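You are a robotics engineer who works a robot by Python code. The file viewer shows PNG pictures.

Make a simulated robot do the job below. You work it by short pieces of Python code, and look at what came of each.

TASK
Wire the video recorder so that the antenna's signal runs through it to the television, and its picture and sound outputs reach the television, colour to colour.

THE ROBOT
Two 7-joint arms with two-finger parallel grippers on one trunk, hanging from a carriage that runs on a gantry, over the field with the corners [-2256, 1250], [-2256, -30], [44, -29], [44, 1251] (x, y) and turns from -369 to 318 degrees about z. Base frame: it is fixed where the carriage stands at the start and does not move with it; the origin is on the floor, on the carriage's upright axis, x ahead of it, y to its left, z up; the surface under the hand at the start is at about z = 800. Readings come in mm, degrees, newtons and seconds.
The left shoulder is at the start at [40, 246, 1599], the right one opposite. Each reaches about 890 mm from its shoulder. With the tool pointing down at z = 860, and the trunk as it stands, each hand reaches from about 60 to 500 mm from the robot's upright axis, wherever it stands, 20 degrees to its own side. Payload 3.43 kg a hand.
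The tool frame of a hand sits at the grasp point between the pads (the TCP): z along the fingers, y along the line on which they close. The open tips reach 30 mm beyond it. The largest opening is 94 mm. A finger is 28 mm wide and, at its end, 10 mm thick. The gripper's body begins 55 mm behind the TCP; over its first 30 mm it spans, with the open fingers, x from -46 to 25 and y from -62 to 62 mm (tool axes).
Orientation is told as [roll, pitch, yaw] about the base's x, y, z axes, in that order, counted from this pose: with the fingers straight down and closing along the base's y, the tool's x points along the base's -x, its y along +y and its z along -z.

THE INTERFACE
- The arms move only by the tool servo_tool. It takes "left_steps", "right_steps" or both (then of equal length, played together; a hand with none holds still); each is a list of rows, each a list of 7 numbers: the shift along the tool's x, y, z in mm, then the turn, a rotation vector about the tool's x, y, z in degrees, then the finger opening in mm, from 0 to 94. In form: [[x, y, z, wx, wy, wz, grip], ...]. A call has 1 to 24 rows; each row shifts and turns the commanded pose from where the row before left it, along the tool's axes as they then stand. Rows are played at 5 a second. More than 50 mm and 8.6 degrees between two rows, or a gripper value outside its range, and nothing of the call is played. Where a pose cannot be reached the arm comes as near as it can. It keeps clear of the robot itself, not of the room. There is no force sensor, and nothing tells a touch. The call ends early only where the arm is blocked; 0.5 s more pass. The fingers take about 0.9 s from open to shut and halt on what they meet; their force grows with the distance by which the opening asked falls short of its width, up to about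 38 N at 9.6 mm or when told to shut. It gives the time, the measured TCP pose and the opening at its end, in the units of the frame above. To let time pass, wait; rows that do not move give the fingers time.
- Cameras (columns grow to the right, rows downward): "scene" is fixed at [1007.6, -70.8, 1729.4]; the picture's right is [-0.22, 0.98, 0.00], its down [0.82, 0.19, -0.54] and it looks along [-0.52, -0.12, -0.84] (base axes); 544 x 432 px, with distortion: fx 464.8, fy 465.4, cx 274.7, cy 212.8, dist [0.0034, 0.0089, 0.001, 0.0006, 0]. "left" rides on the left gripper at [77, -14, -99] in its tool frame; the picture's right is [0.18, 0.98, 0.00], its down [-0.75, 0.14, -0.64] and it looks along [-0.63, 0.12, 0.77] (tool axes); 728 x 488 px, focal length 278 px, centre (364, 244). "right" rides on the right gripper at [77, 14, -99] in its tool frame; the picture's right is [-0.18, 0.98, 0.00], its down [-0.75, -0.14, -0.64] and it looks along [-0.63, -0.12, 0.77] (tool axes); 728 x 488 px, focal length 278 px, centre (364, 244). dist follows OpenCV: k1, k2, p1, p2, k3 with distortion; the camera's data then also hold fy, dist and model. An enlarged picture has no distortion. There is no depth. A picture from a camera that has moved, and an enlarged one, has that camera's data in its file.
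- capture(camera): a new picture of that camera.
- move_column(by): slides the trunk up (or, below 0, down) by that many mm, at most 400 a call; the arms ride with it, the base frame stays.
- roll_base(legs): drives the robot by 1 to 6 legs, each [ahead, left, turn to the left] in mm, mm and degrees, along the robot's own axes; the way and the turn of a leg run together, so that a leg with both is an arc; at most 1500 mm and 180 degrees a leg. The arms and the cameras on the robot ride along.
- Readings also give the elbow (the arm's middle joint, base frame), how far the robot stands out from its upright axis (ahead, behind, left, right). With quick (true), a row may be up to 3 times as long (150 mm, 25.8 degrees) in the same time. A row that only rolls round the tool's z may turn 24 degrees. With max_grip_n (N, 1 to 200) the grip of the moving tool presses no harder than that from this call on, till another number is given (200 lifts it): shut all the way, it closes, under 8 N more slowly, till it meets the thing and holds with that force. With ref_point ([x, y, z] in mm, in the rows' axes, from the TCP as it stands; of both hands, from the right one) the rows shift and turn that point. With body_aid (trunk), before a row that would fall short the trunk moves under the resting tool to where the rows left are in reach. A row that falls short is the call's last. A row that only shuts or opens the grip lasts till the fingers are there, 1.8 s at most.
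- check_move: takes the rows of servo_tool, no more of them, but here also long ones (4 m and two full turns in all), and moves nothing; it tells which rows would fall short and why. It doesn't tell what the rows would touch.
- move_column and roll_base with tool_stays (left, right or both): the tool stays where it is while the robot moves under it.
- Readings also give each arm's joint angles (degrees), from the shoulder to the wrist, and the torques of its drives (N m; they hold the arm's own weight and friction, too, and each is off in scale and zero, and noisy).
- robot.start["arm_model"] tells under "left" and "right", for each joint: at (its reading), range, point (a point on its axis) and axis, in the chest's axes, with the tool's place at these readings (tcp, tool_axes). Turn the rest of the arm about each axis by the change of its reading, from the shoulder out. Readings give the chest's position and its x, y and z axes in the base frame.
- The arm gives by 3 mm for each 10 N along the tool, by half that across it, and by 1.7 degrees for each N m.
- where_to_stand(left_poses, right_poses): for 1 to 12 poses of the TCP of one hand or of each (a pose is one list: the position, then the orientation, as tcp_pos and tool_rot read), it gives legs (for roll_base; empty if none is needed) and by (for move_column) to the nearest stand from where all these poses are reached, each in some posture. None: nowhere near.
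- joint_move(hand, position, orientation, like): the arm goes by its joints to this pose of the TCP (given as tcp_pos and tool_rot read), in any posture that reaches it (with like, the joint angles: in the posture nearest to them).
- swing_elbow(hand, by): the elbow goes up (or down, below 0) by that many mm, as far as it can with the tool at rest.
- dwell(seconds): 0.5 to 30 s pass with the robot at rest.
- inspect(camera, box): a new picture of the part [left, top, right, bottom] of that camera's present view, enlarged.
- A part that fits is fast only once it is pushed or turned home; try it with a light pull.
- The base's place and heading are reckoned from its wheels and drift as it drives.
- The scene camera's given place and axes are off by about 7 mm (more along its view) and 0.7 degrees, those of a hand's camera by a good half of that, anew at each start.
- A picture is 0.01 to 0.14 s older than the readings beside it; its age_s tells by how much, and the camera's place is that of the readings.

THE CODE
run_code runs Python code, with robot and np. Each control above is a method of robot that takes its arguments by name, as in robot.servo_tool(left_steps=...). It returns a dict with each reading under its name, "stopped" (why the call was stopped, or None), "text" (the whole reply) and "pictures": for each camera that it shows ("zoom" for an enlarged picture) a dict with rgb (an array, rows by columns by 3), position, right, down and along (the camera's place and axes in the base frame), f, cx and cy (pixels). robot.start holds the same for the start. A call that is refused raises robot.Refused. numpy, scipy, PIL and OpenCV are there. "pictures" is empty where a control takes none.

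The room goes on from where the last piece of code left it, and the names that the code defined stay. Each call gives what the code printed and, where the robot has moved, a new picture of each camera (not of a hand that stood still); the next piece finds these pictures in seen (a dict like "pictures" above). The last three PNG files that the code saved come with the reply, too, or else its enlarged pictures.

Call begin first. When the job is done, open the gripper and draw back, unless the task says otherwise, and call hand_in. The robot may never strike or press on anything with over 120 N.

Request:
begin()

```text
The code runs in /workdir/runs/start0.
time_s: 0.0
left_tcp_pos: [462.1, -20.1, 1172.4]
left_tool_rot: [-0.1, 0.1, -0.1]
left_opening: 93.6
left_joint angles: [18.2, -8.9, -34.8, 86.2, 11.9, -106.5, 24.3]
left_joint torques: [14.84, -8.78, 0.17, 8.38, -0.12, -0.13, 0.05]
left_elbow: [169.3, 175.4, 1291.2]
right_tcp_pos: [353.8, -299.1, 1096.0]
right_tool_rot: [0.0, -0.1, 0.0]
right_opening: 94.1
right_joint angles: [-12.5, -1.6, 8.6, 111.5, 2.1, -98.9, -10.8]
right_joint torques: [7.49, 0.9, 0.42, 9.05, 0.13, 0.08, 0.01]
right_elbow: [-1.2, -240.9, 1261.3]
trunk travel left (down, up): [-752.0, 29.0]
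robot x, y, heading: [2.5, 0.1, 0.2]
stands out: [514.0, 94.0, 312.0, 361.0]
chest position: [0.3, 0.3, 1599.5]
chest axes: [[1.0, 0.0, 0.0], [0.0, 1.0, 0.0], [0.0, 0.0, 1.0]]
at 0 s; pictures: scene, right, left
```

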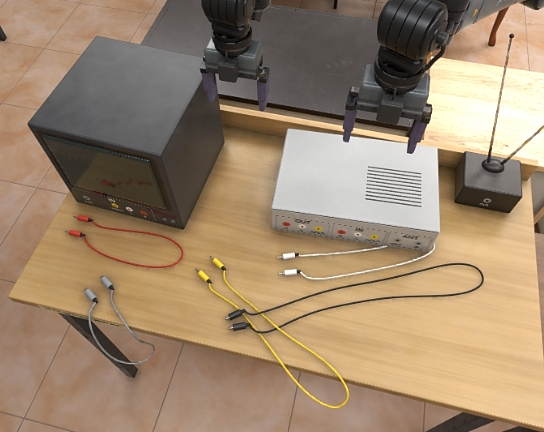

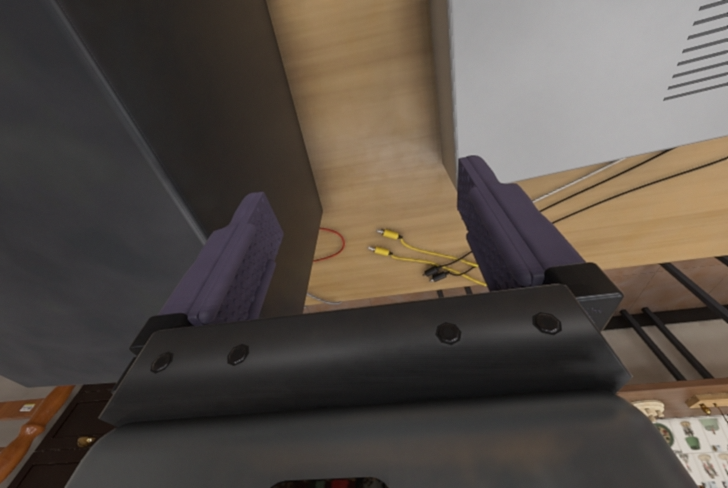

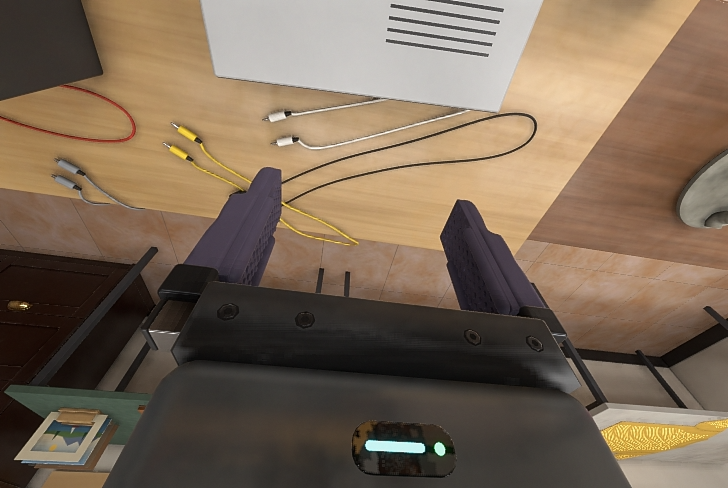

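```python
import json
print(robot.start.keys())
print(robot.start['text'][:3000])
print(robot.start['arm_model'])
for k,v in robot.start['pictures'].items():
    print(k,{a:b for a,b in v.items() if a!='rgb'})
r=robot.inspect(camera='scene',box=[265,195,445,265])
r=robot.inspect(camera='scene',box=[55,170,195,250])
r=robot.inspect(camera='scene',box=[440,140,540,225])
```

```text
dict_keys(['stopped', 'text', 'time_s', 'left_tcp_pos', 'left_tool_rot', 'left_opening', 'left_joint angles', 'left_joint torques', 'left_elbow', 'right_tcp_pos', 'right_tool_rot', 'right_opening', 'right_joint angles', 'right_joint torques', 'right_elbow', 'trunk travel left (down, up)', 'robot x, y, heading', 'stands out', 'chest position', 'chest axes', 'pictures', 'arm_model'])
time_s: 0.0
left_tcp_pos: [462.1, -20.1, 1172.4]
left_tool_rot: [-0.1, 0.1, -0.1]
left_opening: 93.6
left_joint angles: [18.2, -8.9, -34.8, 86.2, 11.9, -106.5, 24.3]
left_joint torques: [14.84, -8.78, 0.17, 8.38, -0.12, -0.13, 0.05]
left_elbow: [169.3, 175.4, 1291.2]
right_tcp_pos: [353.8, -299.1, 1096.0]
right_tool_rot: [0.0, -0.1, 0.0]
right_opening: 94.1
right_joint angles: [-12.5, -1.6, 8.6, 111.5, 2.1, -98.9, -10.8]
right_joint torques: [7.49, 0.9, 0.42, 9.05, 0.13, 0.08, 0.01]
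right_elbow: [-1.2, -240.9, 1261.3]
trunk travel left (down, up): [-752.0, 29.0]
robot x, y, heading: [2.5, 0.1, 0.2]
stands out: [514.0, 94.0, 312.0, 361.0]
chest position: [0.3, 0.3, 1599.5]
chest axes: [[1.0, 0.0, 0.0], [0.0, 1.0, 0.0], [0.0, 0.0, 1.0]]
{'left': {'at': [18.22, -8.86, -34.82, 86.25, 11.88, -106.49, 24.26], 'range': [[-66.0, 170.0], [-23.0, 147.0], [-147.0, 147.0], [2.0, 144.0], [-84.0, 84.0], [-115.0, 115.0], [-172.0, 172.0]], 'point': [[40.0, 173.2, 0.0], [40.0, 246.2, 0.0], [71.4, 230.5, -95.4], [168.2, 176.4, -307.3], [394.5, 10.5, -258.6], [462.8, -20.2, -236.4], [462.8, -20.2, -291.4]], 'axis': [[0.0, -1.0, 0.0], [0.9499, 0.0, 0.3126], [-0.3089, 0.154, 0.9386], [-0.5819, -0.8112, -0.0584], [-0.259, 0.1167, 0.9588], [-0.4108, -0.9117, 0.0], [-0.0002, 0.0001, 1.0]], 'slides': [False, False, False, False, False, False, False], 'tcp': [462.8, -20.3, -426.4], 'tool_axes': [[-1.0, -0.0001, -0.0002], [-0.0001, 1.0, -0.0001], [0.0002, -0.0001, -1.0]]}, 'right': {'at': [-12.51, -1.6, 8.62, 111.49, 2.07, -98.89, -10.8], 'range': [[-66.0, 170.0], [-23.0, 147.0], [-147.0, 147.0], [2.0, 144.0], [-84.0, 84.0], [-115.0, 115.0], [-172.0, 172.0]], 'point': [[40.0, -173.2, 0.0], [40.0, -246.2, 0.0], [18.0, -243.3, -99.2], [-3.2, -241.4, -337.4], [278.0, -284.7, -324.6], [353.8, -299.2, -312.5], [353.8, -299.2, -367.5]], 'axis': [[0.0, -1.0, 0.0], [-0.9763, 0.0, 0.2166], [-0.2166, 0.0279, -0.9759], [-0.1523, -0.9883, 0.0056], [0.1518, -0.029, -0.988], [-0.1875, -0.9823, 0.0], [0.0, 0.0, -1.0]], 'slides': [False, False, False, False, False, False, False], 'tcp': [353.8, -299.2, -502.5], 'tool_axes': [[-1.0, 0.0001, 0.0], [0.0001, 1.0, 0.0], [0.0, 0.0, -1.0]]}}
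scene {'position': array([1007.6,  -70.8, 1729.4]), 'right': array([-0.2217,  0.9751,  0.    ]), 'down': array([ 0.8231,  0.1872, -0.5361]), 'along': array([-0.5228, -0.1189, -0.8441]), 'f': 464.8, 'cx': 274.7, 'cy': 212.8, 'fy': 465.4, 'dist': array([0.0034, 0.0089, 0.001 , 0.0006, 0.    ]), 'model': 'radial', 'age_s': 0.077}
right {'position': array([ 276.2, -285.6, 1196.7]), 'right': array([0.1828, 0.9832, 0.    ]), 'down': array([ 0.7536, -0.1401,  0.6423]), 'along': array([ 0.6314, -0.1174, -0.7665]), 'f': 278.1, 'cx': 364.0, 'cy': 244.0, 'age_s': 0.034}
left {'position': array([ 386.7,  -34.5, 1270.8]), 'right': array([-1.848e-01,  9.828e-01,  6.000e-04]), 'down': array([0.7544, 0.1415, 0.641 ]), 'along': array([ 0.6299,  0.1189, -0.7675]), 'f': 278.1, 'cx': 364.0, 'cy': 244.0, 'age_s': 0.04}
at 0 s; pictures: 002_zoom.png, 003_zoom.png, 004_zoom.png
```

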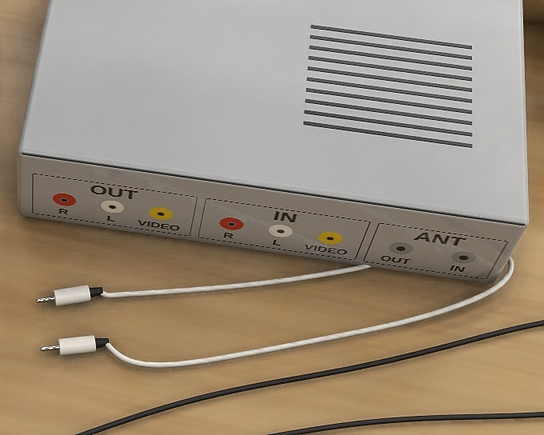

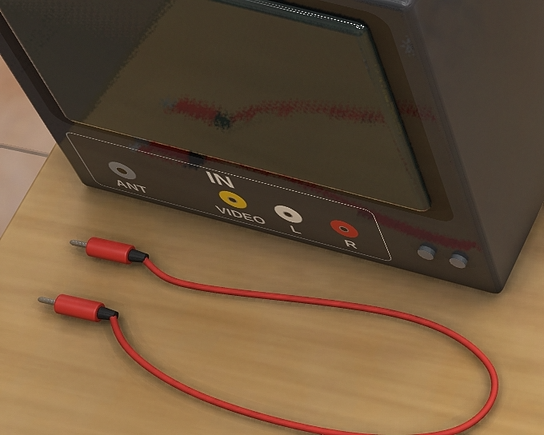

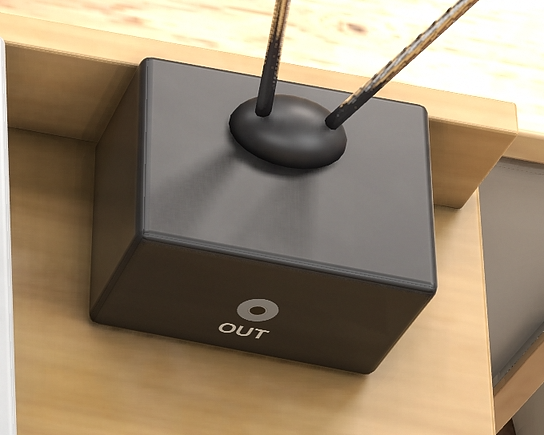

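```python
import cv2, time
from scipy.spatial.transform import Rotation as Rot
from PIL import Image
np.set_printoptions(precision=1,suppress=True,linewidth=160)
def ray(p,u,v):
    if 'dist' in p and p.get('dist') is not None:
        K=np.array([[p['f'],0,p['cx']],[0,p.get('fy',p['f']),p['cy']],[0,0,1]])
        x,y=cv2.undistortPoints(np.array([[[u,v]]],float),K,np.array(p['dist']))[0,0]
    else:
        x=(u-p['cx'])/p['f']; y=(v-p['cy'])/p.get('fy',p['f'])
    d=np.array(p['right'])*x+np.array(p['down'])*y+np.array(p['along'])
    return np.array(p['position'],float),d/np.linalg.norm(d)
def onz(p,u,v,z=800):
    o,d=ray(p,u,v); return o+d*(z-o[2])/d[2]
def proj(p,X):
    X=np.array(X,float)-p['position']
    z=X@p['along']
    return np.stack([p['cx']+p['f']*(X@p['right'])/z,p['cy']+p.get('fy',p['f'])*(X@p['down'])/z],-1)
def tri(rays):
    A=np.zeros((3,3));b=np.zeros(3)
    for o,d in rays:
        M=np.eye(3)-np.outer(d,d);A+=M;b+=M@o
    X=np.linalg.solve(A,b)
    return X,[round(float(np.linalg.norm(np.cross(X-o,d))),2) for o,d in rays]
S0=robot.start['pictures']['scene'];L0=robot.start['pictures']['left'];R0=robot.start['pictures']['right']
for n,(u,v) in dict(tvFL=(77,201),tvFR=(183,229),tvBR=(224,140),vcrFL=(272,231),vcrFR=(431,251),antFL=(456,202),antFR=(509,212),tabFL=(9,297),tabFR=(543,427),red1=(84,218),red2=(75,233),wh1=(289,256),wh2=(291,272),ye1=(218,263),ye2=(204,276),bk1=(236,314),bk2=(239,326),gr1=(106,282),gr2=(91,295)).items():
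    print(n,onz(S0,u,v))
print('vcr top FL',tri([ray(S0,272,208),ray(L0,215,76)]))
print('vcr top FR',tri([ray(S0,440,231),ray(L0,499,111)]))
print('tv top FR',tri([ray(S0,160,155),ray(L0,103,73)]))
print('ye1',tri([ray(S0,218,263),ray(L0,187,133),ray(R0,391,234)]))
print('ye2',tri([ray(S0,204,276),ray(L0,178,152),ray(R0,382,251)]))
print('wh1',tri([ray(S0,289,256),ray(L0,277,117)]))
Image.fromarray(S0['rgb']).resize((1632,1296),Image.LANCZOS).save('s.png')
```

```text
tvFL [ 504.5 -673.4  800. ]
tvFR [ 522.4 -399.1  800. ]
tvBR [ 240.5 -382.1  800. ]
vcrFL [ 481.9 -196.8  800. ]
vcrFR [453.  163.5 800. ]
antFL [305.3 215.9 800. ]
antFR [306.5 338.3 800. ]
tabFL [ 762.6 -704.7  800. ]
tabFR [773.9 377.9 800. ]
red1 [ 545.3 -635.9  800. ]
red2 [ 587.5 -638.4  800. ]
wh1 [ 536.3 -145.2  800. ]
wh2 [ 573.7 -132.9  800. ]
ye1 [ 588.2 -295.1  800. ]
ye2 [ 625.1 -315.9  800. ]
bk1 [ 692.7 -225.   800. ]
bk2 [ 716.  -212.2  800. ]
gr1 [ 685.4 -518.5  800. ]
gr2 [ 720.3 -537.3  800. ]
vcr top FL (array([ 476.8, -197.4,  889.6]), [0.11, 0.11])
vcr top FR (array([451.2, 157.5, 883.4]), [1.28, 1.28])
tv top FR (array([ 478.1, -376.8,  944.3]), [74.93, 74.93])
ye1 (array([ 589.7, -293.9,  800.9]), [1.31, 2.13, 1.31])
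ye2 (array([ 626.4, -315.3,  801.4]), [0.75, 1.65, 1.16])
wh1 (array([ 538. , -145.5,  803.6]), [0.58, 0.58])
at 0 s; pictures: s.png
```

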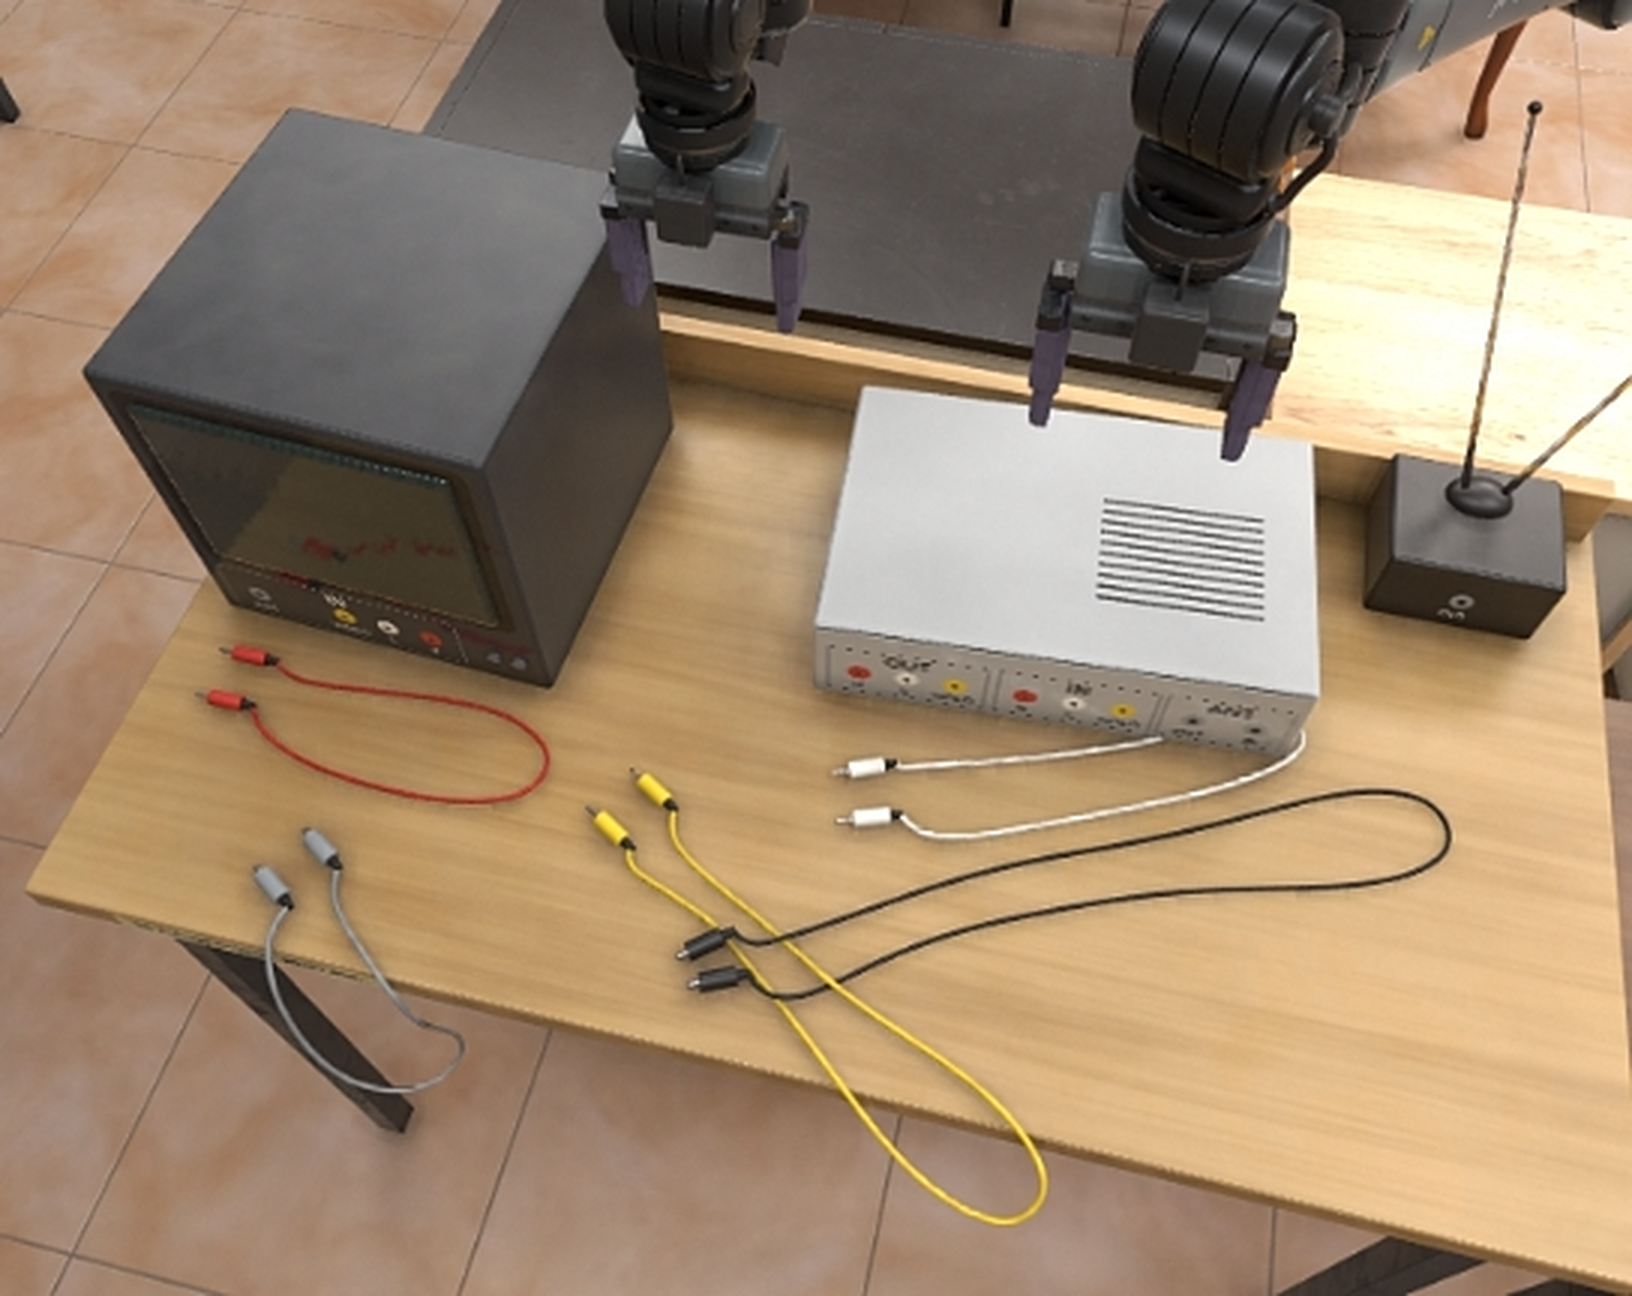

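```python
r=robot.inspect(camera='scene',box=[185,245,295,340]);Z1=r['pictures']['zoom']
r=robot.inspect(camera='scene',box=[65,265,175,375]);Z2=r['pictures']['zoom']
r=robot.inspect(camera='left',box=[150,90,330,220]);Z3=r['pictures']['zoom']
print({a:b for a,b in Z3.items() if a!='rgb'})
def onplane(p,u,v,P,n):
    o,d=ray(p,u,v); n=np.array(n,float); return o+d*((np.array(P)-o)@n)/(d@n)
# TV height
for z in (1020,1040,1060,1080):
    print(z,onz(S0,160.5,156,z),onz(S0,28.5,123.5,z),onz(S0,97,37,z))
for z in (880,885):
    print(z,onz(S0,272,208,z),onz(S0,440,231,z),onz(S0,288,129,z),onz(S0,437,147,z))
```

```text
{'position': array([ 386.7,  -34.5, 1270.8]), 'right': array([-0.2,  1. ,  0. ]), 'down': array([0.8, 0.1, 0.6]), 'along': array([ 0.6,  0.1, -0.8]), 'f': 1044.1, 'cx': 829.5, 'cy': 578.1, 'age_s': 0.04}
1020 [ 489.3 -418.3 1020. ] [ 468.3 -713.1 1020. ] [ 179.3 -692.7 1020. ]
1040 [ 503.9 -408.5 1040. ] [ 483.5 -695.  1040. ] [ 202.7 -675.2 1040. ]
1060 [ 518.5 -398.7 1060. ] [ 498.7 -676.9 1060. ] [ 226.  -657.6 1060. ]
1080 [ 533.2 -388.9 1080. ] [ 513.9 -658.8 1080. ] [ 249.4 -640.1 1080. ]
880 [ 470.8 -198.9  880. ] [448.4 159.7 880. ] [ 237.9 -212.5  880. ] [215.4 144.5 880. ]
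885 [ 473.9 -198.2  885. ] [451.7 158.3 885. ] [ 242.4 -211.7  885. ] [220.1 143.3 885. ]
at 0 s; pictures: 005_zoom.png, 006_zoom.png, 007_zoom.png
```

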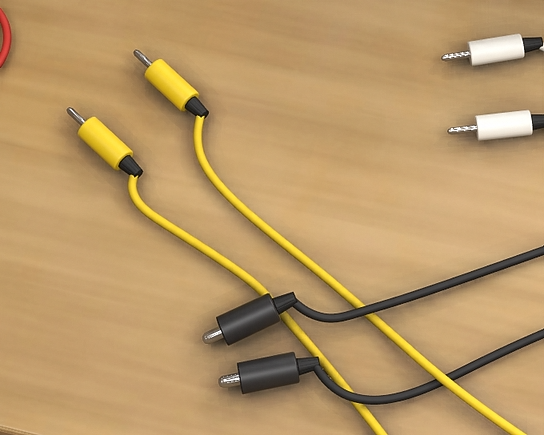

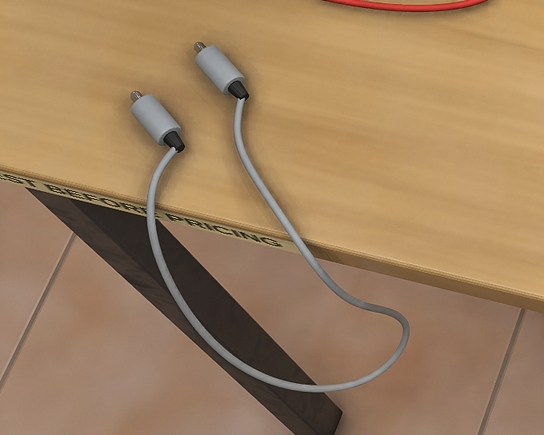

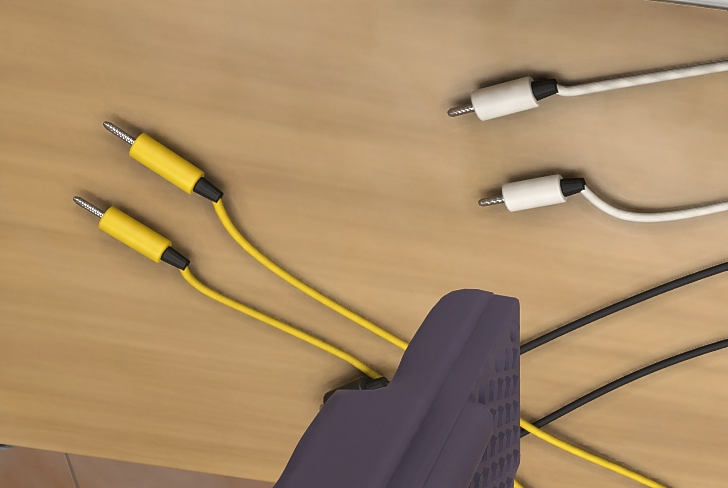

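```python
AM=robot.start['arm_model']
def rodr(a,t):
    a=np.array(a,float);a=a/np.linalg.norm(a)
    K=np.array([[0,-a[2],a[1]],[a[2],0,-a[0]],[-a[1],a[0],0]])
    return np.eye(3)+np.sin(t)*K+(1-np.cos(t))*K@K
def Rz(d): return rodr([0,0,1],np.radians(d))
def Ry(d): return rodr([0,1,0],np.radians(d))
def Rx(d): return rodr([1,0,0],np.radians(d))
RD=np.diag([-1.,1,-1])
def rpy2R(r): return Rz(r[2])@Ry(r[1])@Rx(r[0])@RD
def R2rpy(R):
    return Rot.from_matrix(R@RD).as_euler('xyz',degrees=True)
def fk(h,q,base):
    # base = (x,y,heading,chest z)
    m=AM[h];R=Rz(base[2]);t=np.array([base[0],base[1],base[3]],float)
    pts=[];axs=[];Rs=[]
    for i in range(7):
        p=np.array(m['point'][i]);a=np.array(m['axis'][i])
        pts.append(R@p+t);axs.append(R@a)
        Ri=rodr(a,np.radians(q[i]-m['at'][i]))
        t=t+R@(p-Ri@p);R=R@Ri;Rs.append(R)
    return R@np.array(m['tcp'])+t,R@np.array(m['tool_axes']).T,np.array(pts),np.array(axs)
for h in('left','right'):
    P,R,pts,axs=fk(h,np.zeros(7),(0,0,0,0))
    print(h,P,'\n',R.round(2),'\n',pts,'\n',axs.round(2))
# sockets from the scene zooms
def z2s(box,u,v,W=544):
    s=(box[2]-box[0])/W; return (box[0]+box[2])/2+(u-272)*s,(box[1]+box[3])/2+(v-217.5)*s
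for n,(u,v) in dict(vR=(858,672),vL=(905,679),vV=(954,686),vAO=(1192,720),vAI=(1254,730)).items():
    print(n,onplane(S0,u/3,v/3,(474,-198,885),(0.998,0.062,0)))
for n,(u,v) in dict(tA=(260,593),tV=(344,615),tL=(387,627),tR=(430,639)).items():
    print(n,onplane(S0,u/3,v/3,(521,-398,885),(0.9975,-0.071,0)))
print(onplane(S0,1462/3,602/3,(306,270,885),(1,0,0)))
for z in (870,880,890): print(onz(S0,1395/3,575/3,z),onz(S0,1565/3,590/3,z),onz(S0,1397/3,455/3,z))
print(onplane(S0,1535/3,106/3,(260,270,885),(1,0,0)),onplane(S0,1468/3,485/3,(260,270,885),(1,0,0)))
```

```text
left [  39.9  246.1 -889.9] 
 [[-1. -0. -0.]
 [-0.  1. -0.]
 [ 0. -0. -1.]] 
 [[  40.   173.2    0. ]
 [  40.   246.2    0. ]
 [  40.   246.2 -101.7]
 [  71.3  246.2 -338.8]
 [  39.9  246.2 -621.8]
 [  39.9  246.2 -699.9]
 [  39.9  246.2 -754.9]] 
 [[ 0. -1.  0.]
 [ 1.  0. -0.]
 [ 0. -0.  1.]
 [ 0. -1. -0.]
 [ 1. -0. -0.]
 [-0. -1.  0.]
 [ 0.  0.  1.]]
right [  40.  -246.3 -889.9] 
 [[-1.  0.  0.]
 [ 0.  1. -0.]
 [-0. -0. -1.]] 
 [[  40.  -173.2    0. ]
 [  40.  -246.2    0. ]
 [  40.  -246.1 -101.7]
 [  71.3 -246.2 -338.7]
 [  40.  -246.2 -621.8]
 [  40.  -246.3 -699.9]
 [  40.  -246.3 -754.9]] 
 [[ 0. -1.  0.]
 [-1.  0. -0.]
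 [-0. -0. -1.]
 [-0. -1.  0.]
 [-1.  0. -0.]
 [-0. -1.  0.]
 [ 0. -0. -1.]]
vR [ 472.  -166.3  826.6]
vL [ 469.8 -130.6  825.9]
vV [467.5 -93.5 825.7]
vAO [456.5  83.2 824.7]
vAI [453.7 128.9 822.9]
tA [ 503.8 -639.8  824.1]
tV [ 509.  -566.7  825. ]
tL [ 511.6 -530.2  824.2]
tR [ 514.2 -494.1  823.4]
[306.  278.5 827.4]
[325.2 213.6 870. ] [311.  336.7 870. ] [205.7 214.2 870. ]
[333.1 210.2 880. ] [319.2 331.9 880. ] [215.  210.9 880. ]
[341.  206.9 890. ] [327.3 327.2 890. ] [224.4 207.6 890. ]
[ 260.   169.8 1225.1] [260.  253.1 909. ]
at 0 s; pictures: none, as the robot has not moved
```

```python
from scipy.optimize import least_squares, minimize
TZ=797.
# boxes: centre, half, yaw
BOX={'tv':(np.array([372.,-527,930]),np.array([140.,141,135]),-4.0),
     'vcr':(np.array([346.,-27,840]),np.array([118.,180,45]),3.6),
     'ant':(np.array([262.,275,835]),np.array([48.,64,42]),0.),
     'rods':(np.array([262.,285,1050]),np.array([12.,140,180]),0.),
     'table':(np.array([470.,-165,TZ-20]),np.array([300.,545,20]),0.),
     'rail':(np.array([195.,-165,820]),np.array([15.,545,40]),0.)}
def sdf(P,b):
    c,hh,y=b;L=np.abs((P-c)@Rz(y))-hh
    return np.linalg.norm(np.maximum(L,0),axis=-1)+np.minimum(L.max(-1),0)
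def hand_pts(h):
    s=-1 if h=='left' else 1
    pts=[];rad=[]
    for x in(-41,20):
        for y in(-55,0,55):
            for z in(-60,-82): pts.append((x,y,z));rad.append(5)
    for y in(-20,20):
        pts.append((0,y,-110));rad.append(34)
    pts.append((-30,0,-105));rad.append(18)
    pts.append((0,0,-140));rad.append(42)
    pts.append((80,14*s,-104));rad.append(26)
    pts.append((50,7*s,-120));rad.append(20)
    return np.array(pts,float),np.array(rad,float)
HP={h:hand_pts(h) for h in('left','right')}
def spheres(h,q,base):
    P,R,pts,axs=fk(h,q,base)
    C=[];r=[]
    for t in np.linspace(0,1,6): C.append(pts[1]*(1-t)+pts[3]*t);r.append(62)
    for t in np.linspace(0.15,1,7): C.append(pts[3]*(1-t)+pts[4]*t);r.append(50)
    C.append((pts[4]+pts[5])/2);r.append(50)
    C.append(pts[5]);r.append(55)
    hp,hr=HP[h]
    return P,R,np.vstack([np.array(C),P+hp@R.T]),np.concatenate([r,hr]),pts
def clear(h,q,base,det=False):
    P,R,C,r,pts=spheres(h,q,base)
    D={k:sdf(C,b)-r for k,b in BOX.items()}
    if det: return {k:(round(float(d[:15].min())),round(float(d[15:].min()))) for k,d in D.items()}
    return np.min(list(D.values()),axis=0)
def Rtool(pin_az,tilt=0,roll=0):
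    # pin horizontal at azimuth pin_az; tool x opposite to the pin; tilt: fingers lean toward the pin's direction; roll about the pin axis
    return Rz(pin_az)@Rx(roll)@Ry(-tilt)@RD
RNG={h:np.array(AM[h]['range']) for h in AM}
def solve(h,targets,base0,q0,free=(0,0,1,1),cl=40,marg=12,w0=0.002):
    n=len(targets);free=np.array(free,bool)
    lo=np.concatenate([np.tile(RNG[h][:,0]+1,n),np.array([-600,-28,-300,1000])[free]]);hi=np.concatenate([np.tile(RNG[h][:,1]-1,n),np.array([42,600,300,1620])[free]])
    q0=np.array(q0,float);q0=np.tile(q0,n) if q0.size==7 else q0.ravel()
    x0=np.clip(np.concatenate([q0,np.array(base0,float)[free]]),lo+1e-3,hi-1e-3)
    def f(x):
        b=np.array(base0,float);b[free]=x[7*n:];res=[]
        for i,(Pt,Rt) in enumerate(targets):
            q=x[7*i:7*i+7]
            P,R,C,r,pts=spheres(h,q,b)
            res+=list((P-Pt)*3)+list(Rot.from_matrix(R@Rt.T).as_rotvec(degrees=True)*10)
            d=np.min([sdf(C[:14],bx) for bx in BOX.values()],axis=0)-r[:14]
            res+=list(np.maximum(cl-d,0)*0.1)
            m=np.array([marg,marg,marg,30,marg,marg,marg])
            res+=list(np.maximum(RNG[h][:,0]+m-q,0)*0.3)+list(np.maximum(q-RNG[h][:,1]+marg,0)*0.3)
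            res+=list((q-q0[7*i:7*i+7])*w0)
        return np.array(res)
    s=least_squares(f,x0,bounds=(lo,hi),max_nfev=60)
    b=np.array(base0,float);b[free]=s.x[7*n:]
    return s.cost,s.x[:7*n].reshape(n,7),b
def grip_pose(Pg,R,d=24): return (np.array(Pg,float)-R[:,2]*d,R)
print(Rtool(180,30).round(2))
t0=time.time()
T=[grip_pose((504+19,-641,826),Rtool(176,28))]
rng=np.random.default_rng(0)
for hd in(-20,0,20,40):
  for k in range(2):
    q0=[60,30,0,50,0,-80,100*(-1)**k]
    c,q,b=solve('right',T,(42,-28,hd,1300),q0,free=(0,0,0,1))
    print(hd,round(c,2),q[0],b,clear('right',q[0],b,1)['tv'],fk('right',q[0],b)[2][3])
print(time.time()-t0)
```

```text
[[ 0.9 -0.  -0.5]
 [-0.  -1.   0. ]
 [-0.5  0.  -0.9]]
-20 2682.73 [  84.5   11.7  -12.1    8.3   -0.3 -113.2  150.9] [  42.  -28.  -20. 1036.] (-93, -3) [ 288.4 -445.9 1034.7]
-20 5639.21 [  84.4   14.5    2.3    6.9  -38.7 -114.  -171. ] [  42.   -28.   -20.  1045.6] (-87, -11) [ 275.1 -466.7 1045. ]
0 133.91 [ 63.9  32.2   0.6   3.   -0.1 -95.5 151.5] [  42.   -28.     0.  1259.5] (-40, 17) [ 353.  -454.9 1161.4]
0 205.78 [  68.6   37.4    5.9    3.   -42.6 -102.4 -171. ] [  42.   -28.     0.  1202.5] (-51, 16) [ 342.1 -482.5 1134. ]
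20 71.88 [ 37.9  46.4  27.7   7.   21.6 -87.5 128.5] [  42.   -28.    20.  1352.3] (-21, 17) [ 400.5 -431.2 1193.2]
20 101.26 [  38.3   55.5   26.5    4.   -46.7  -88.6 -171. ] [  42.   -28.    20.  1313.6] (-23, 17) [ 387.5 -469.8 1189.3]
40 54.26 [  3.9  55.1  68.6   8.5  29.1 -84.9 115.2] [  42.   -28.    40.  1359.5] (-9, 17) [ 437.6 -401.8 1190.7]
40 89.07 [ -11.7   63.7   76.7    3.8  -54.9  -84.5 -170.1] [  42.   -28.    40.  1312.3] (-17, 17) [ 421.1 -445.4 1190.8]
2.95719575881958
at 0 s; pictures: none, as the robot has not moved
```

```python
for tilt,roll in((25,0),(30,0),(25,15),(25,-15),(35,15)):
  T=[grip_pose((504+19,-641,826),Rtool(176,tilt,roll))]
  best=[]
  for hd in(-90,-115):
   for q0 in([50,50,-40,50,0,-80,-90],[40,70,-90,60,0,-80,-90],[20,70,-120,60,0,-80,-90]):
    c,q,b=solve('left',T,(42,-28,hd,1300),q0,free=(0,0,1,1))
    best.append((c,q,b))
  c,q,b=min(best,key=lambda x:x[0])
  print(tilt,roll,round(c,2),q[0],b,clear('left',q[0],b,1)['tv'],'elbow',fk('left',q[0],b)[2][3],'wrist',fk('left',q[0],b)[2][5])
```

```text
25 0 2.42 [ 19.2  87.4 -51.6  43.8 -70.5  45.4 -13.4] [  42.   -28.  -123.8 1226.6] (26, 12) elbow [ 487.1 -412.  1195.2] wrist [ 613.2 -647.3 1020. ]
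30 0 1.74 [  3.1  95.2 -68.7  54.8 -13.3  64.7  29.1] [  42.   -28.  -126.6 1245. ] (27, 20) elbow [ 482.  -418.7 1247.2] wrist [ 629.7 -648.5 1011.4]
25 15 0.04 [ 27.7  66.7 -33.5  35.  -69.9  20.2 -30.3] [  42.   -28.  -111.3 1307.5] (40, 12) elbow [ 506.4 -352.  1186.7] wrist [ 616.7 -597.3 1013.4]
25 -15 9.72 [-29.1  98.9 -61.8  47.9  32.   76.2  74.3] [  42.   -28.  -131.6 1200.2] (10, 12) elbow [ 436.1 -465.5 1215.3] wrist [ 609.7 -697.4 1013.4]
35 15 0.06 [ 15.   85.  -50.3  50.  -47.1  54.4  -6.7] [  42.   -28.  -116.9 1244.9] (40, 28) elbow [ 527.4 -356.7 1198.6] wrist [ 648.6 -604.4  995.4]
at 0 s; pictures: none, as the robot has not moved
```

```python
ST={'r':robot.start}
GR={'left':94.,'right':94.}
def upd(r):
    if 'left_tcp_pos' in r: ST['r']=r
    if r.get('stopped'): print('STOPPED:',r['stopped'])
    return r
def pose(h='left'):
    r=ST['r'];return np.array(r[h+'_tcp_pos'],float),rpy2R(r[h+'_tool_rot'])
def base():
    r=ST['r'];c=r['chest position'];a=r['chest axes'];b=r['robot x, y, heading']
    return np.array([c[0],c[1],b[2],c[2]])
def jq(h='left'): return np.array(ST['r'][h+'_joint angles'],float)
def show(h='left'):
    r=ST['r'];print('t',r['time_s'],h,r[h+'_tcp_pos'],r[h+'_tool_rot'],'open',r[h+'_opening'],'q',r[h+'_joint angles'],'elb',r[h+'_elbow'],'base',base())
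def mkrows(P0,R0,P1,R1,g,step=30,astep=7):
    rv=Rot.from_matrix(R0.T@R1).as_rotvec(degrees=True)
    n=int(max(1,np.ceil(np.linalg.norm(P1-P0)/step),np.ceil(np.linalg.norm(rv)/astep)))
    rows=[];R=R0.copy();dR=Rot.from_rotvec(rv/n,degrees=True).as_matrix()
    for i in range(n):
        rows.append([float(x) for x in list(R.T@(P1-P0)/n)+list(rv/n)+[g]]);R=R@dR
    return rows
def play(h,rows,**k):
    for i in range(0,len(rows),24):
        r=upd(robot.servo_tool(**{h+'_steps':rows[i:i+24]},**k))
        if r.get('stopped'): break
    return r
def goto(P,R=None,h='left',g=None,step=30,astep=7,**k):
    P0,R0=pose(h)
    if R is None:R=R0
    if g is not None: GR[h]=float(g)
    r=play(h,mkrows(P0,R0,np.array(P,float),R,GR[h],step,astep),**k)
    P1,R1=pose(h)
    e=np.linalg.norm(P1-P);ea=np.degrees(Rot.from_matrix(R1@R.T).magnitude())
    if e>2.5 or ea>1.2: print('goto off by',(P1-P),round(ea,1),'|',r['text'][:300])
    return r
def cap(c='left'): return robot.capture(camera=c)['pictures'][c]
def save(p,name): Image.fromarray(p['rgb']).save(name)
P,R=pose('right')
r=goto(P+[0,0,130],h='right');show('right');print(r['text']);print(r['pictures'].keys())
for q in([-25,5,0,135,0,-40,0],[-10,10,0,135,0,-60,0],[-30,10,0,140,0,-30,0]):
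    P,R,pts,_=fk('right',q,base());print(q,P,R2rpy(R),pts[3],pts[5])
```

```text
goto off by [  -0.2   -1.2 -118.7] 0.0 | time_s: 0.8
left_tcp_pos: [462.2, -20.0, 1172.4]
left_tool_rot: [-0.1, 0.1, -0.1]
left_opening: 93.6
left_joint angles: [18.2, -8.9, -34.8, 86.2, 11.9, -106.5, 24.3]
left_joint torques: [14.78, -8.95, 0.5, 8.86, -0.13, -0.07, 0.04]
left_elbow: [169.3, 175.4, 1291.2]
right_tcp_pos: [353.6, -300.3, 11
t 0.8 right [353.6, -300.3, 1107.3] [0.0, -0.1, 0.0] open 94.1 q [-12.3, -1.5, 8.7, 113.2, 2.0, -100.8, -10.9] elb [-1.2, -240.8, 1259.0] base [   0.3    0.3    0.2 1599.5]
time_s: 0.8
left_tcp_pos: [462.2, -20.0, 1172.4]
left_tool_rot: [-0.1, 0.1, -0.1]
left_opening: 93.6
left_joint angles: [18.2, -8.9, -34.8, 86.2, 11.9, -106.5, 24.3]
left_joint torques: [14.78, -8.95, 0.5, 8.86, -0.13, -0.07, 0.04]
left_elbow: [169.3, 175.4, 1291.2]
right_tcp_pos: [353.6, -300.3, 1107.3]
right_tool_rot: [0.0, -0.1, 0.0]
right_opening: 94.1
right_joint angles: [-12.3, -1.5, 8.7, 113.2, 2.0, -100.8, -10.9]
right_joint torques: [7.67, 0.99, 0.33, 8.52, 0.08, 0.06, 0.03]
right_elbow: [-1.2, -240.8, 1259.0]
right hand out of reach, approached as far as the arm can: row 1 (row 1: the arm would meet the robot's body; short by 14.0 mm and 0.0 degrees)
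right joints allow a turn about the tool's z of: [220.0, 0.0]
trunk travel left (down, up): [-752.0, 29.0]
robot x, y, heading: [2.5, 0.1, 0.2]
stands out: [514.0, 94.0, 312.0, 362.0]
chest position: [0.3, 0.3, 1599.5]
chest axes: [[1.0, 0.0, 0.0], [0.0, 1.0, 0.0], [0.0, 0.0, 1.0]]
dict_keys([])
[-25, 5, 0, 135, 0, -40, 0] [ 455.2 -252.1 1308.8] [-13.  -69.4  14.5] [ -73.  -275.7 1280.4] [ 276.6 -254.2 1373.8]
[-10, 10, 0, 135, 0, -60, 0] [ 499.6 -271.  1364.1] [-22.2 -63.1  22. ] [  14.2 -304.7 1265.5] [ 327.3 -263.1 1443.6]
[-30, 10, 0, 140, 0, -30, 0] [ 436.2 -247.4 1351.9] [-40.2 -76.5  44.6] [ -98.4 -305.  1295. ] [ 249.6 -259.3 1385.7]
at 1 s; pictures: scene, right
```

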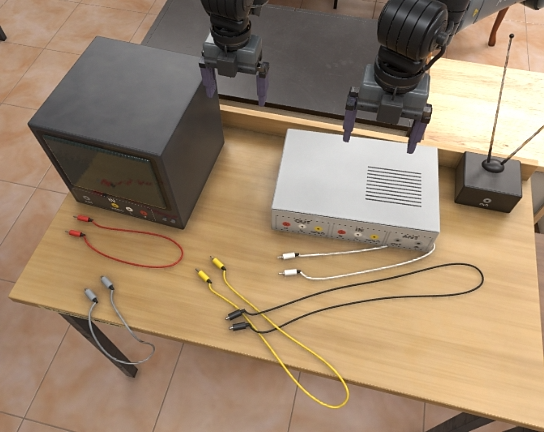

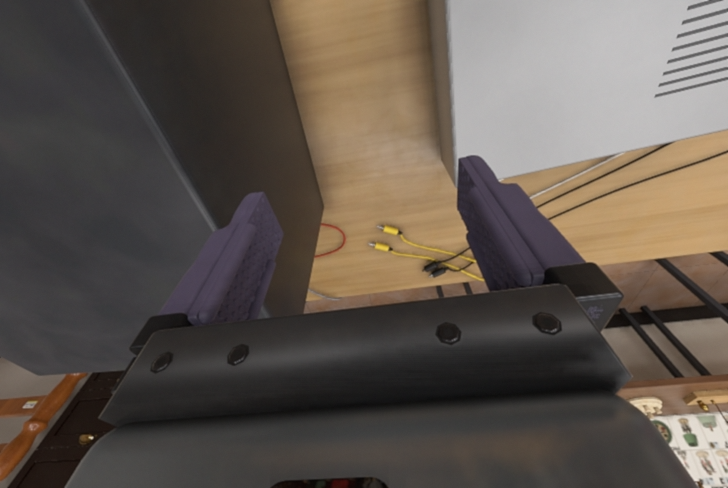

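```python
STD=('time_s','left_tcp','left_tool','left_open','left_joint','left_elbow','right_tcp','right_tool','right_open','right_joint','right_elbow','trunk travel','robot x','stands out','chest ')
def extra(r): return ' / '.join(l for l in r['text'].split('\n') if not l.startswith(STD))
def play(h,rows,**k):
    for i in range(0,len(rows),24):
        r=upd(robot.servo_tool(**{h+'_steps':rows[i:i+24]},**k))
        if r.get('stopped') or 'out of reach' in r['text']: break
    return r
class Off(Exception): pass
def goto(P,R=None,h='left',g=None,step=30,astep=7,strict=True,**k):
    P0,R0=pose(h);P=np.array(P,float)
    if R is None:R=R0
    if g is not None: GR[h]=float(g)
    r=play(h,mkrows(P0,R0,P,R,GR[h],step,astep),**k)
    P1,R1=pose(h)
    e=np.linalg.norm(P1-P);ea=np.degrees(Rot.from_matrix(R1@R.T).magnitude())
    if e>2.5 or ea>1.2 or extra(r):
        print('goto off by',(P1-P),round(ea,1),'|',extra(r))
        if strict and (e>6 or ea>3): raise Off()
    return r
P,R,pts,_=fk('right',[-25,5,0,128,0,-40,0],base());print(P,R2rpy(R))
r=goto(P,R,h='right');show('right')
```

```text
[ 454.9 -257.2 1244.3] [ -9.9 -62.6  11.1]
goto off by [0.6 2.9 2.4] 0.2 | right joints allow a turn about the tool's z of: [40.0, -200.0]
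t 3.8 right [455.5, -254.3, 1246.7] [-10.2, -62.4, 11.3] open 94.1 q [-24.6, -0.5, 2.2, 128.3, -2.7, -40.8, -4.0] elb [-73.1, -243.5, 1278.5] base [  -0.1    0.3    0.2 1599.1]
at 4 s; pictures: scene, right
```

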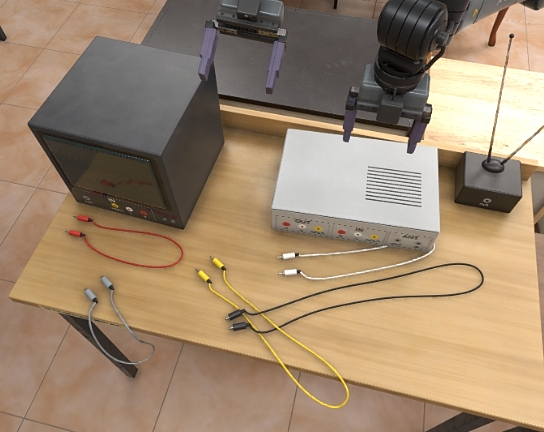

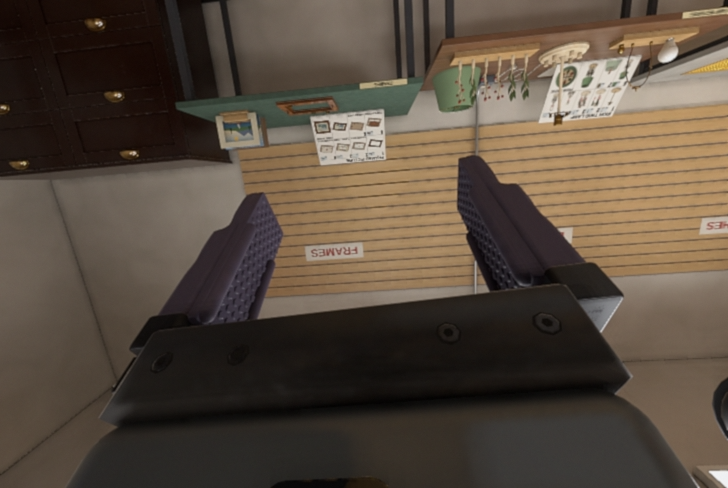

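```python
def lookR(z,xhint):
    z=np.array(z,float);z/=np.linalg.norm(z);x=np.array(xhint,float);x-=z*(x@z);x/=np.linalg.norm(x)
    return np.stack([x,np.cross(z,x),z],1)
Rt=lookR((-0.25,0.95,0.1),(0,0,-1));Pt=np.array([330,-170,1260.])
c,q,b=solve('right',[(Pt,Rt)],base(),jq('right'),free=(0,0,0,0));print(c,q,clear('right',q[0],b,1))
P0,R0=pose('right')
rows=mkrows(P0,R0,Pt,Rt,94)
r=robot.check_move(right_steps=rows);print(r['text'])
```

```text
0.044521771866794874 [[ 17.7  50.7 -40.   90.9 -72.   58.4   0.9]] {'tv': (124, 131), 'vcr': (330, 265), 'ant': (619, 534), 'rods': (454, 372), 'table': (389, 347), 'rail': (361, 310)}
every row is in reach
at 4 s; pictures: scene
```

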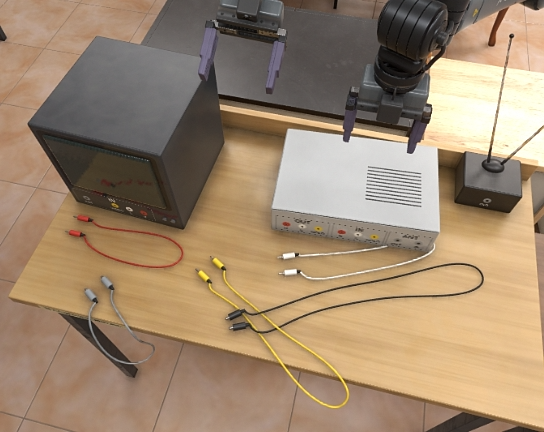

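```python
r=goto(Pt,Rt,h='right',g=94);show('right')
p=cap('right');RL=p
Image.fromarray(p['rgb'][::-1,::-1]).save('a.png')
```

```text
goto off by [-1.7 -1.9 -0.1] 0.4 | right joints allow a turn about the tool's z of: [170.0, -240.0]
t 7.5 right [328.3, -171.9, 1259.9] [-178.0, -83.9, -77.2] open 94.1 q [17.1, 49.7, -38.4, 90.3, -74.3, 57.7, -0.6] elb [130.1, -494.0, 1382.0] base [  -0.2    0.1    0.2 1599.6]
at 7 s; pictures: scene, right, a.png
```

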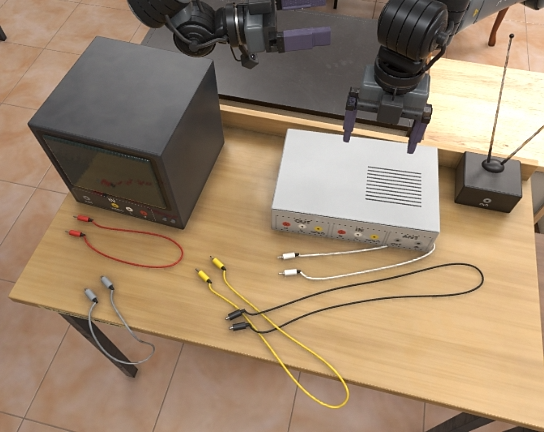

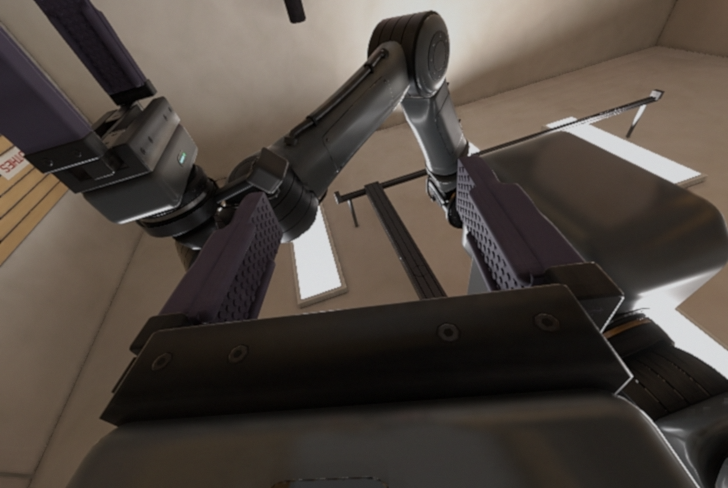

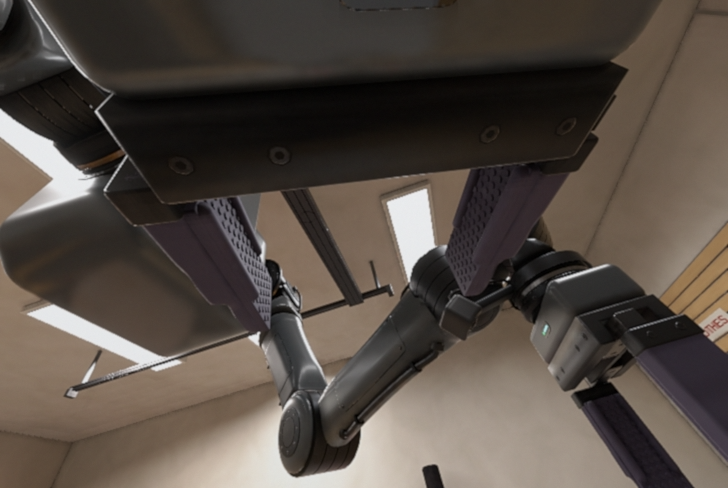

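```python
print('rod tip',tri([ray(S0,511.7,35.3),ray(RL,297,17)]))
P,R,pts,_=fk('left',jq(),base());print(pts);print(proj(RL,pts));print(((pts-RL['position'])@RL['along']))
for uv in((565,128),(725,215),(470,160)):
    o,d=ray(RL,*uv);print(uv,[ (o+d*(x-o[0])/d[0]) for x in(-90,90)])
z=robot.inspect(camera='right',box=[0,0,364,244])
```

```text
rod tip (array([ 295.4,  164.5, 1224.3]), [20.66, 20.66])
[[  39.2  173.4 1599.6]
 [  38.9  246.4 1599.6]
 [  70.4  231.  1504.2]
 [ 167.3  177.4 1292.2]
 [ 394.4   12.4 1340.4]
 [ 462.8  -18.  1362.5]
 [ 462.7  -17.9 1307.5]]
[[471.9 204.4]
 [455.8 187.7]
 [448.3 159.2]
 [409.3  64.3]
 [277.1 200.5]
 [224.9 252. ]
 [193.5 212.7]]
[627.7 679.1 598.6 404.7 308.1 297.9 259. ]
(565, 128) [array([ -90. ,  120.1, 1441.4]), array([  90. ,  -40.4, 1328.5])]
(725, 215) [array([ -90. , -124.5, 1453.5]), array([  90. , -182.2, 1335.4])]
(470, 160) [array([ -90. ,  396.7, 1641.4]), array([  90. ,  120. , 1444.4])]
at 7 s; pictures: 017_zoom.png
```

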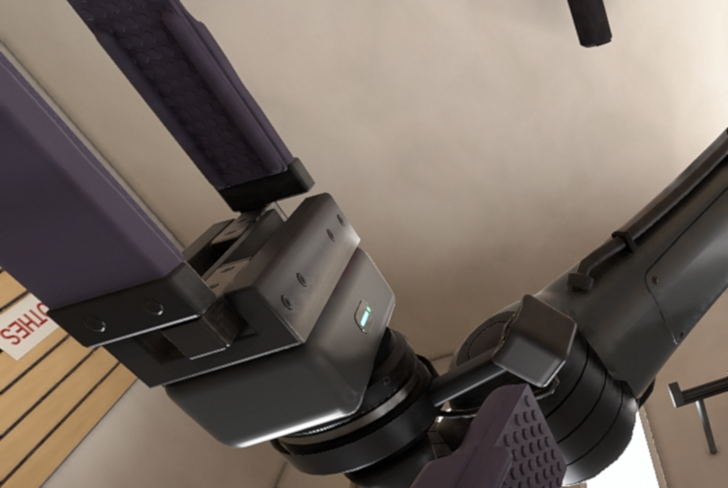

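```python
Rt=lookR((-0.2,0.9,-0.3),(0,0,-1));Pt=np.array([320,-150,1220.])
r=goto(Pt,Rt,h='right',g=94);show('right')
p=cap('right');RL2=p
```

```text
goto off by [ 2.4  1.4 -0.7] 0.4 | right joints allow a turn about the tool's z of: [160.0, -190.0]
t 8.6 right [322.4, -148.6, 1219.3] [0.8, -71.7, 101.7] open 94.1 q [14.4, 53.4, -37.6, 103.4, -64.3, 31.4, 13.1] elb [115.7, -508.2, 1395.2] base [  -0.2   -0.5    0.2 1600.7]
at 9 s; pictures: scene, right
```

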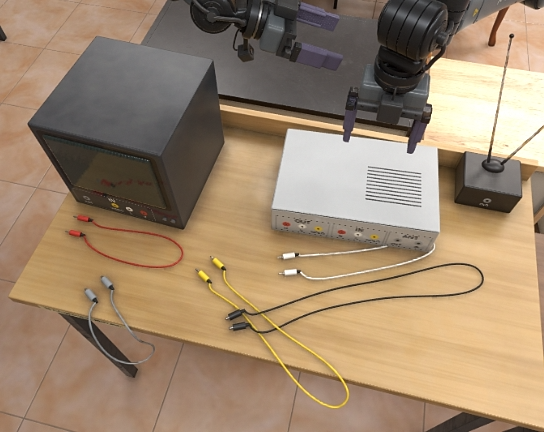

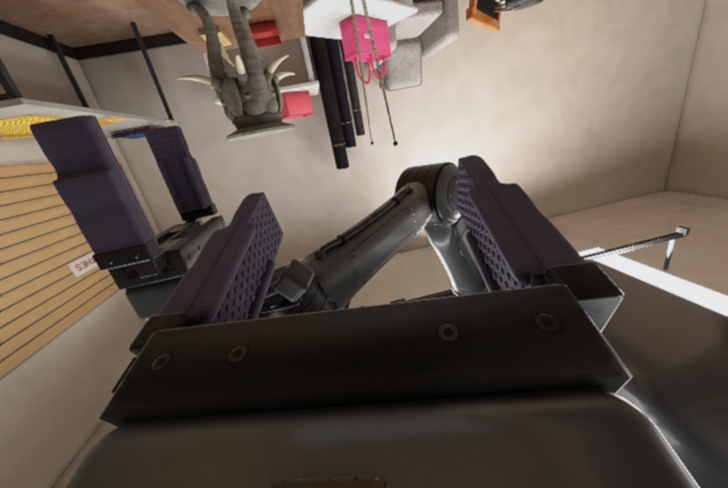

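```python
print('rod tip',tri([ray(S0,511.7,35.3),ray(RL2,395,143.5)]))
print(onplane(RL2,372,143,(250,0,0),(1,0,0)))
z=robot.inspect(camera='right',box=[0,100,270,290])['pictures']['zoom'];ZF=z
P,R=pose('left')
for pt in[(14,47,30),(-14,47,30),(14,57,30),(-14,57,30),(14,-47,30),(-14,-47,30),(14,-57,30),(-14,-57,30),(14,-57,0),(-14,-57,0)]:
    print(pt,proj(z,P+R@np.array(pt)))
```

```text
rod tip (array([ 214.4,  184.2, 1195.4]), [0.82, 0.82])
[ 250.   183.4 1188.7]
(14, 47, 30) [469.1  77.6]
(-14, 47, 30) [386.4  92.6]
(14, 57, 30) [481.3  78.9]
(-14, 57, 30) [401.7  93.4]
(14, -47, 30) [285.9  58.2]
(-14, -47, 30) [155.5  81. ]
(14, -57, 30) [254.1  54.9]
(-14, -57, 30) [115.3  79. ]
(14, -57, 0) [321.5 194.4]
(-14, -57, 0) [192.9 219. ]
at 9 s; pictures: 021_zoom.png
```

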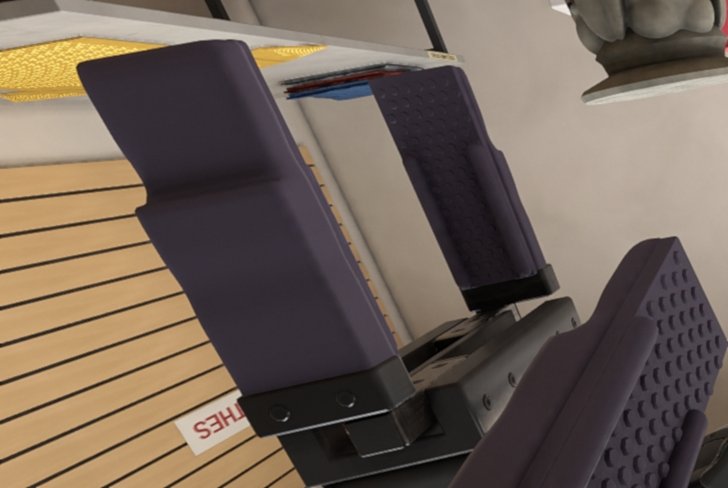

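```python
BOX['rods']=(np.array([240.,275,1040]),np.array([30.,100,160]),0.)
P,R,pts,_=fk('right',[-5,15,0,115,0,-50,0],base());print(P,R2rpy(R),pts[3])
r=goto(P,R,h='right',g=94);show('right')
r=upd(robot.roll_base(legs=[[0,0,-60]]));show('left');print(extra(r))
```

```text
[ 558.1 -321.1 1269.7] [-28.  -56.6  25.5] [  43.6 -334.2 1272. ]
goto off by [-1.5 -2.8  0.2] 0.2 | right joints allow a turn about the tool's z of: [130.0, -240.0]
t 12.1 right [556.6, -323.9, 1269.9] [-28.0, -56.8, 25.3] open 94.1 q [-0.6, 41.8, -18.8, 115.2, 5.1, -50.3, 27.6] elb [65.3, -465.2, 1343.7] base [  -0.2   -0.6    0.2 1600.5]
t 15.0 left [211.3, -412.4, 1172.8] [0.1, 0.0, -60.3] open 93.6 q [18.2, -8.8, -34.9, 86.2, 11.9, -106.5, 24.3] elb [239.1, -61.2, 1292.6] base [  -0.3   -0.5  -60.2 1600.4]
at 15 s; pictures: scene, right, left
```

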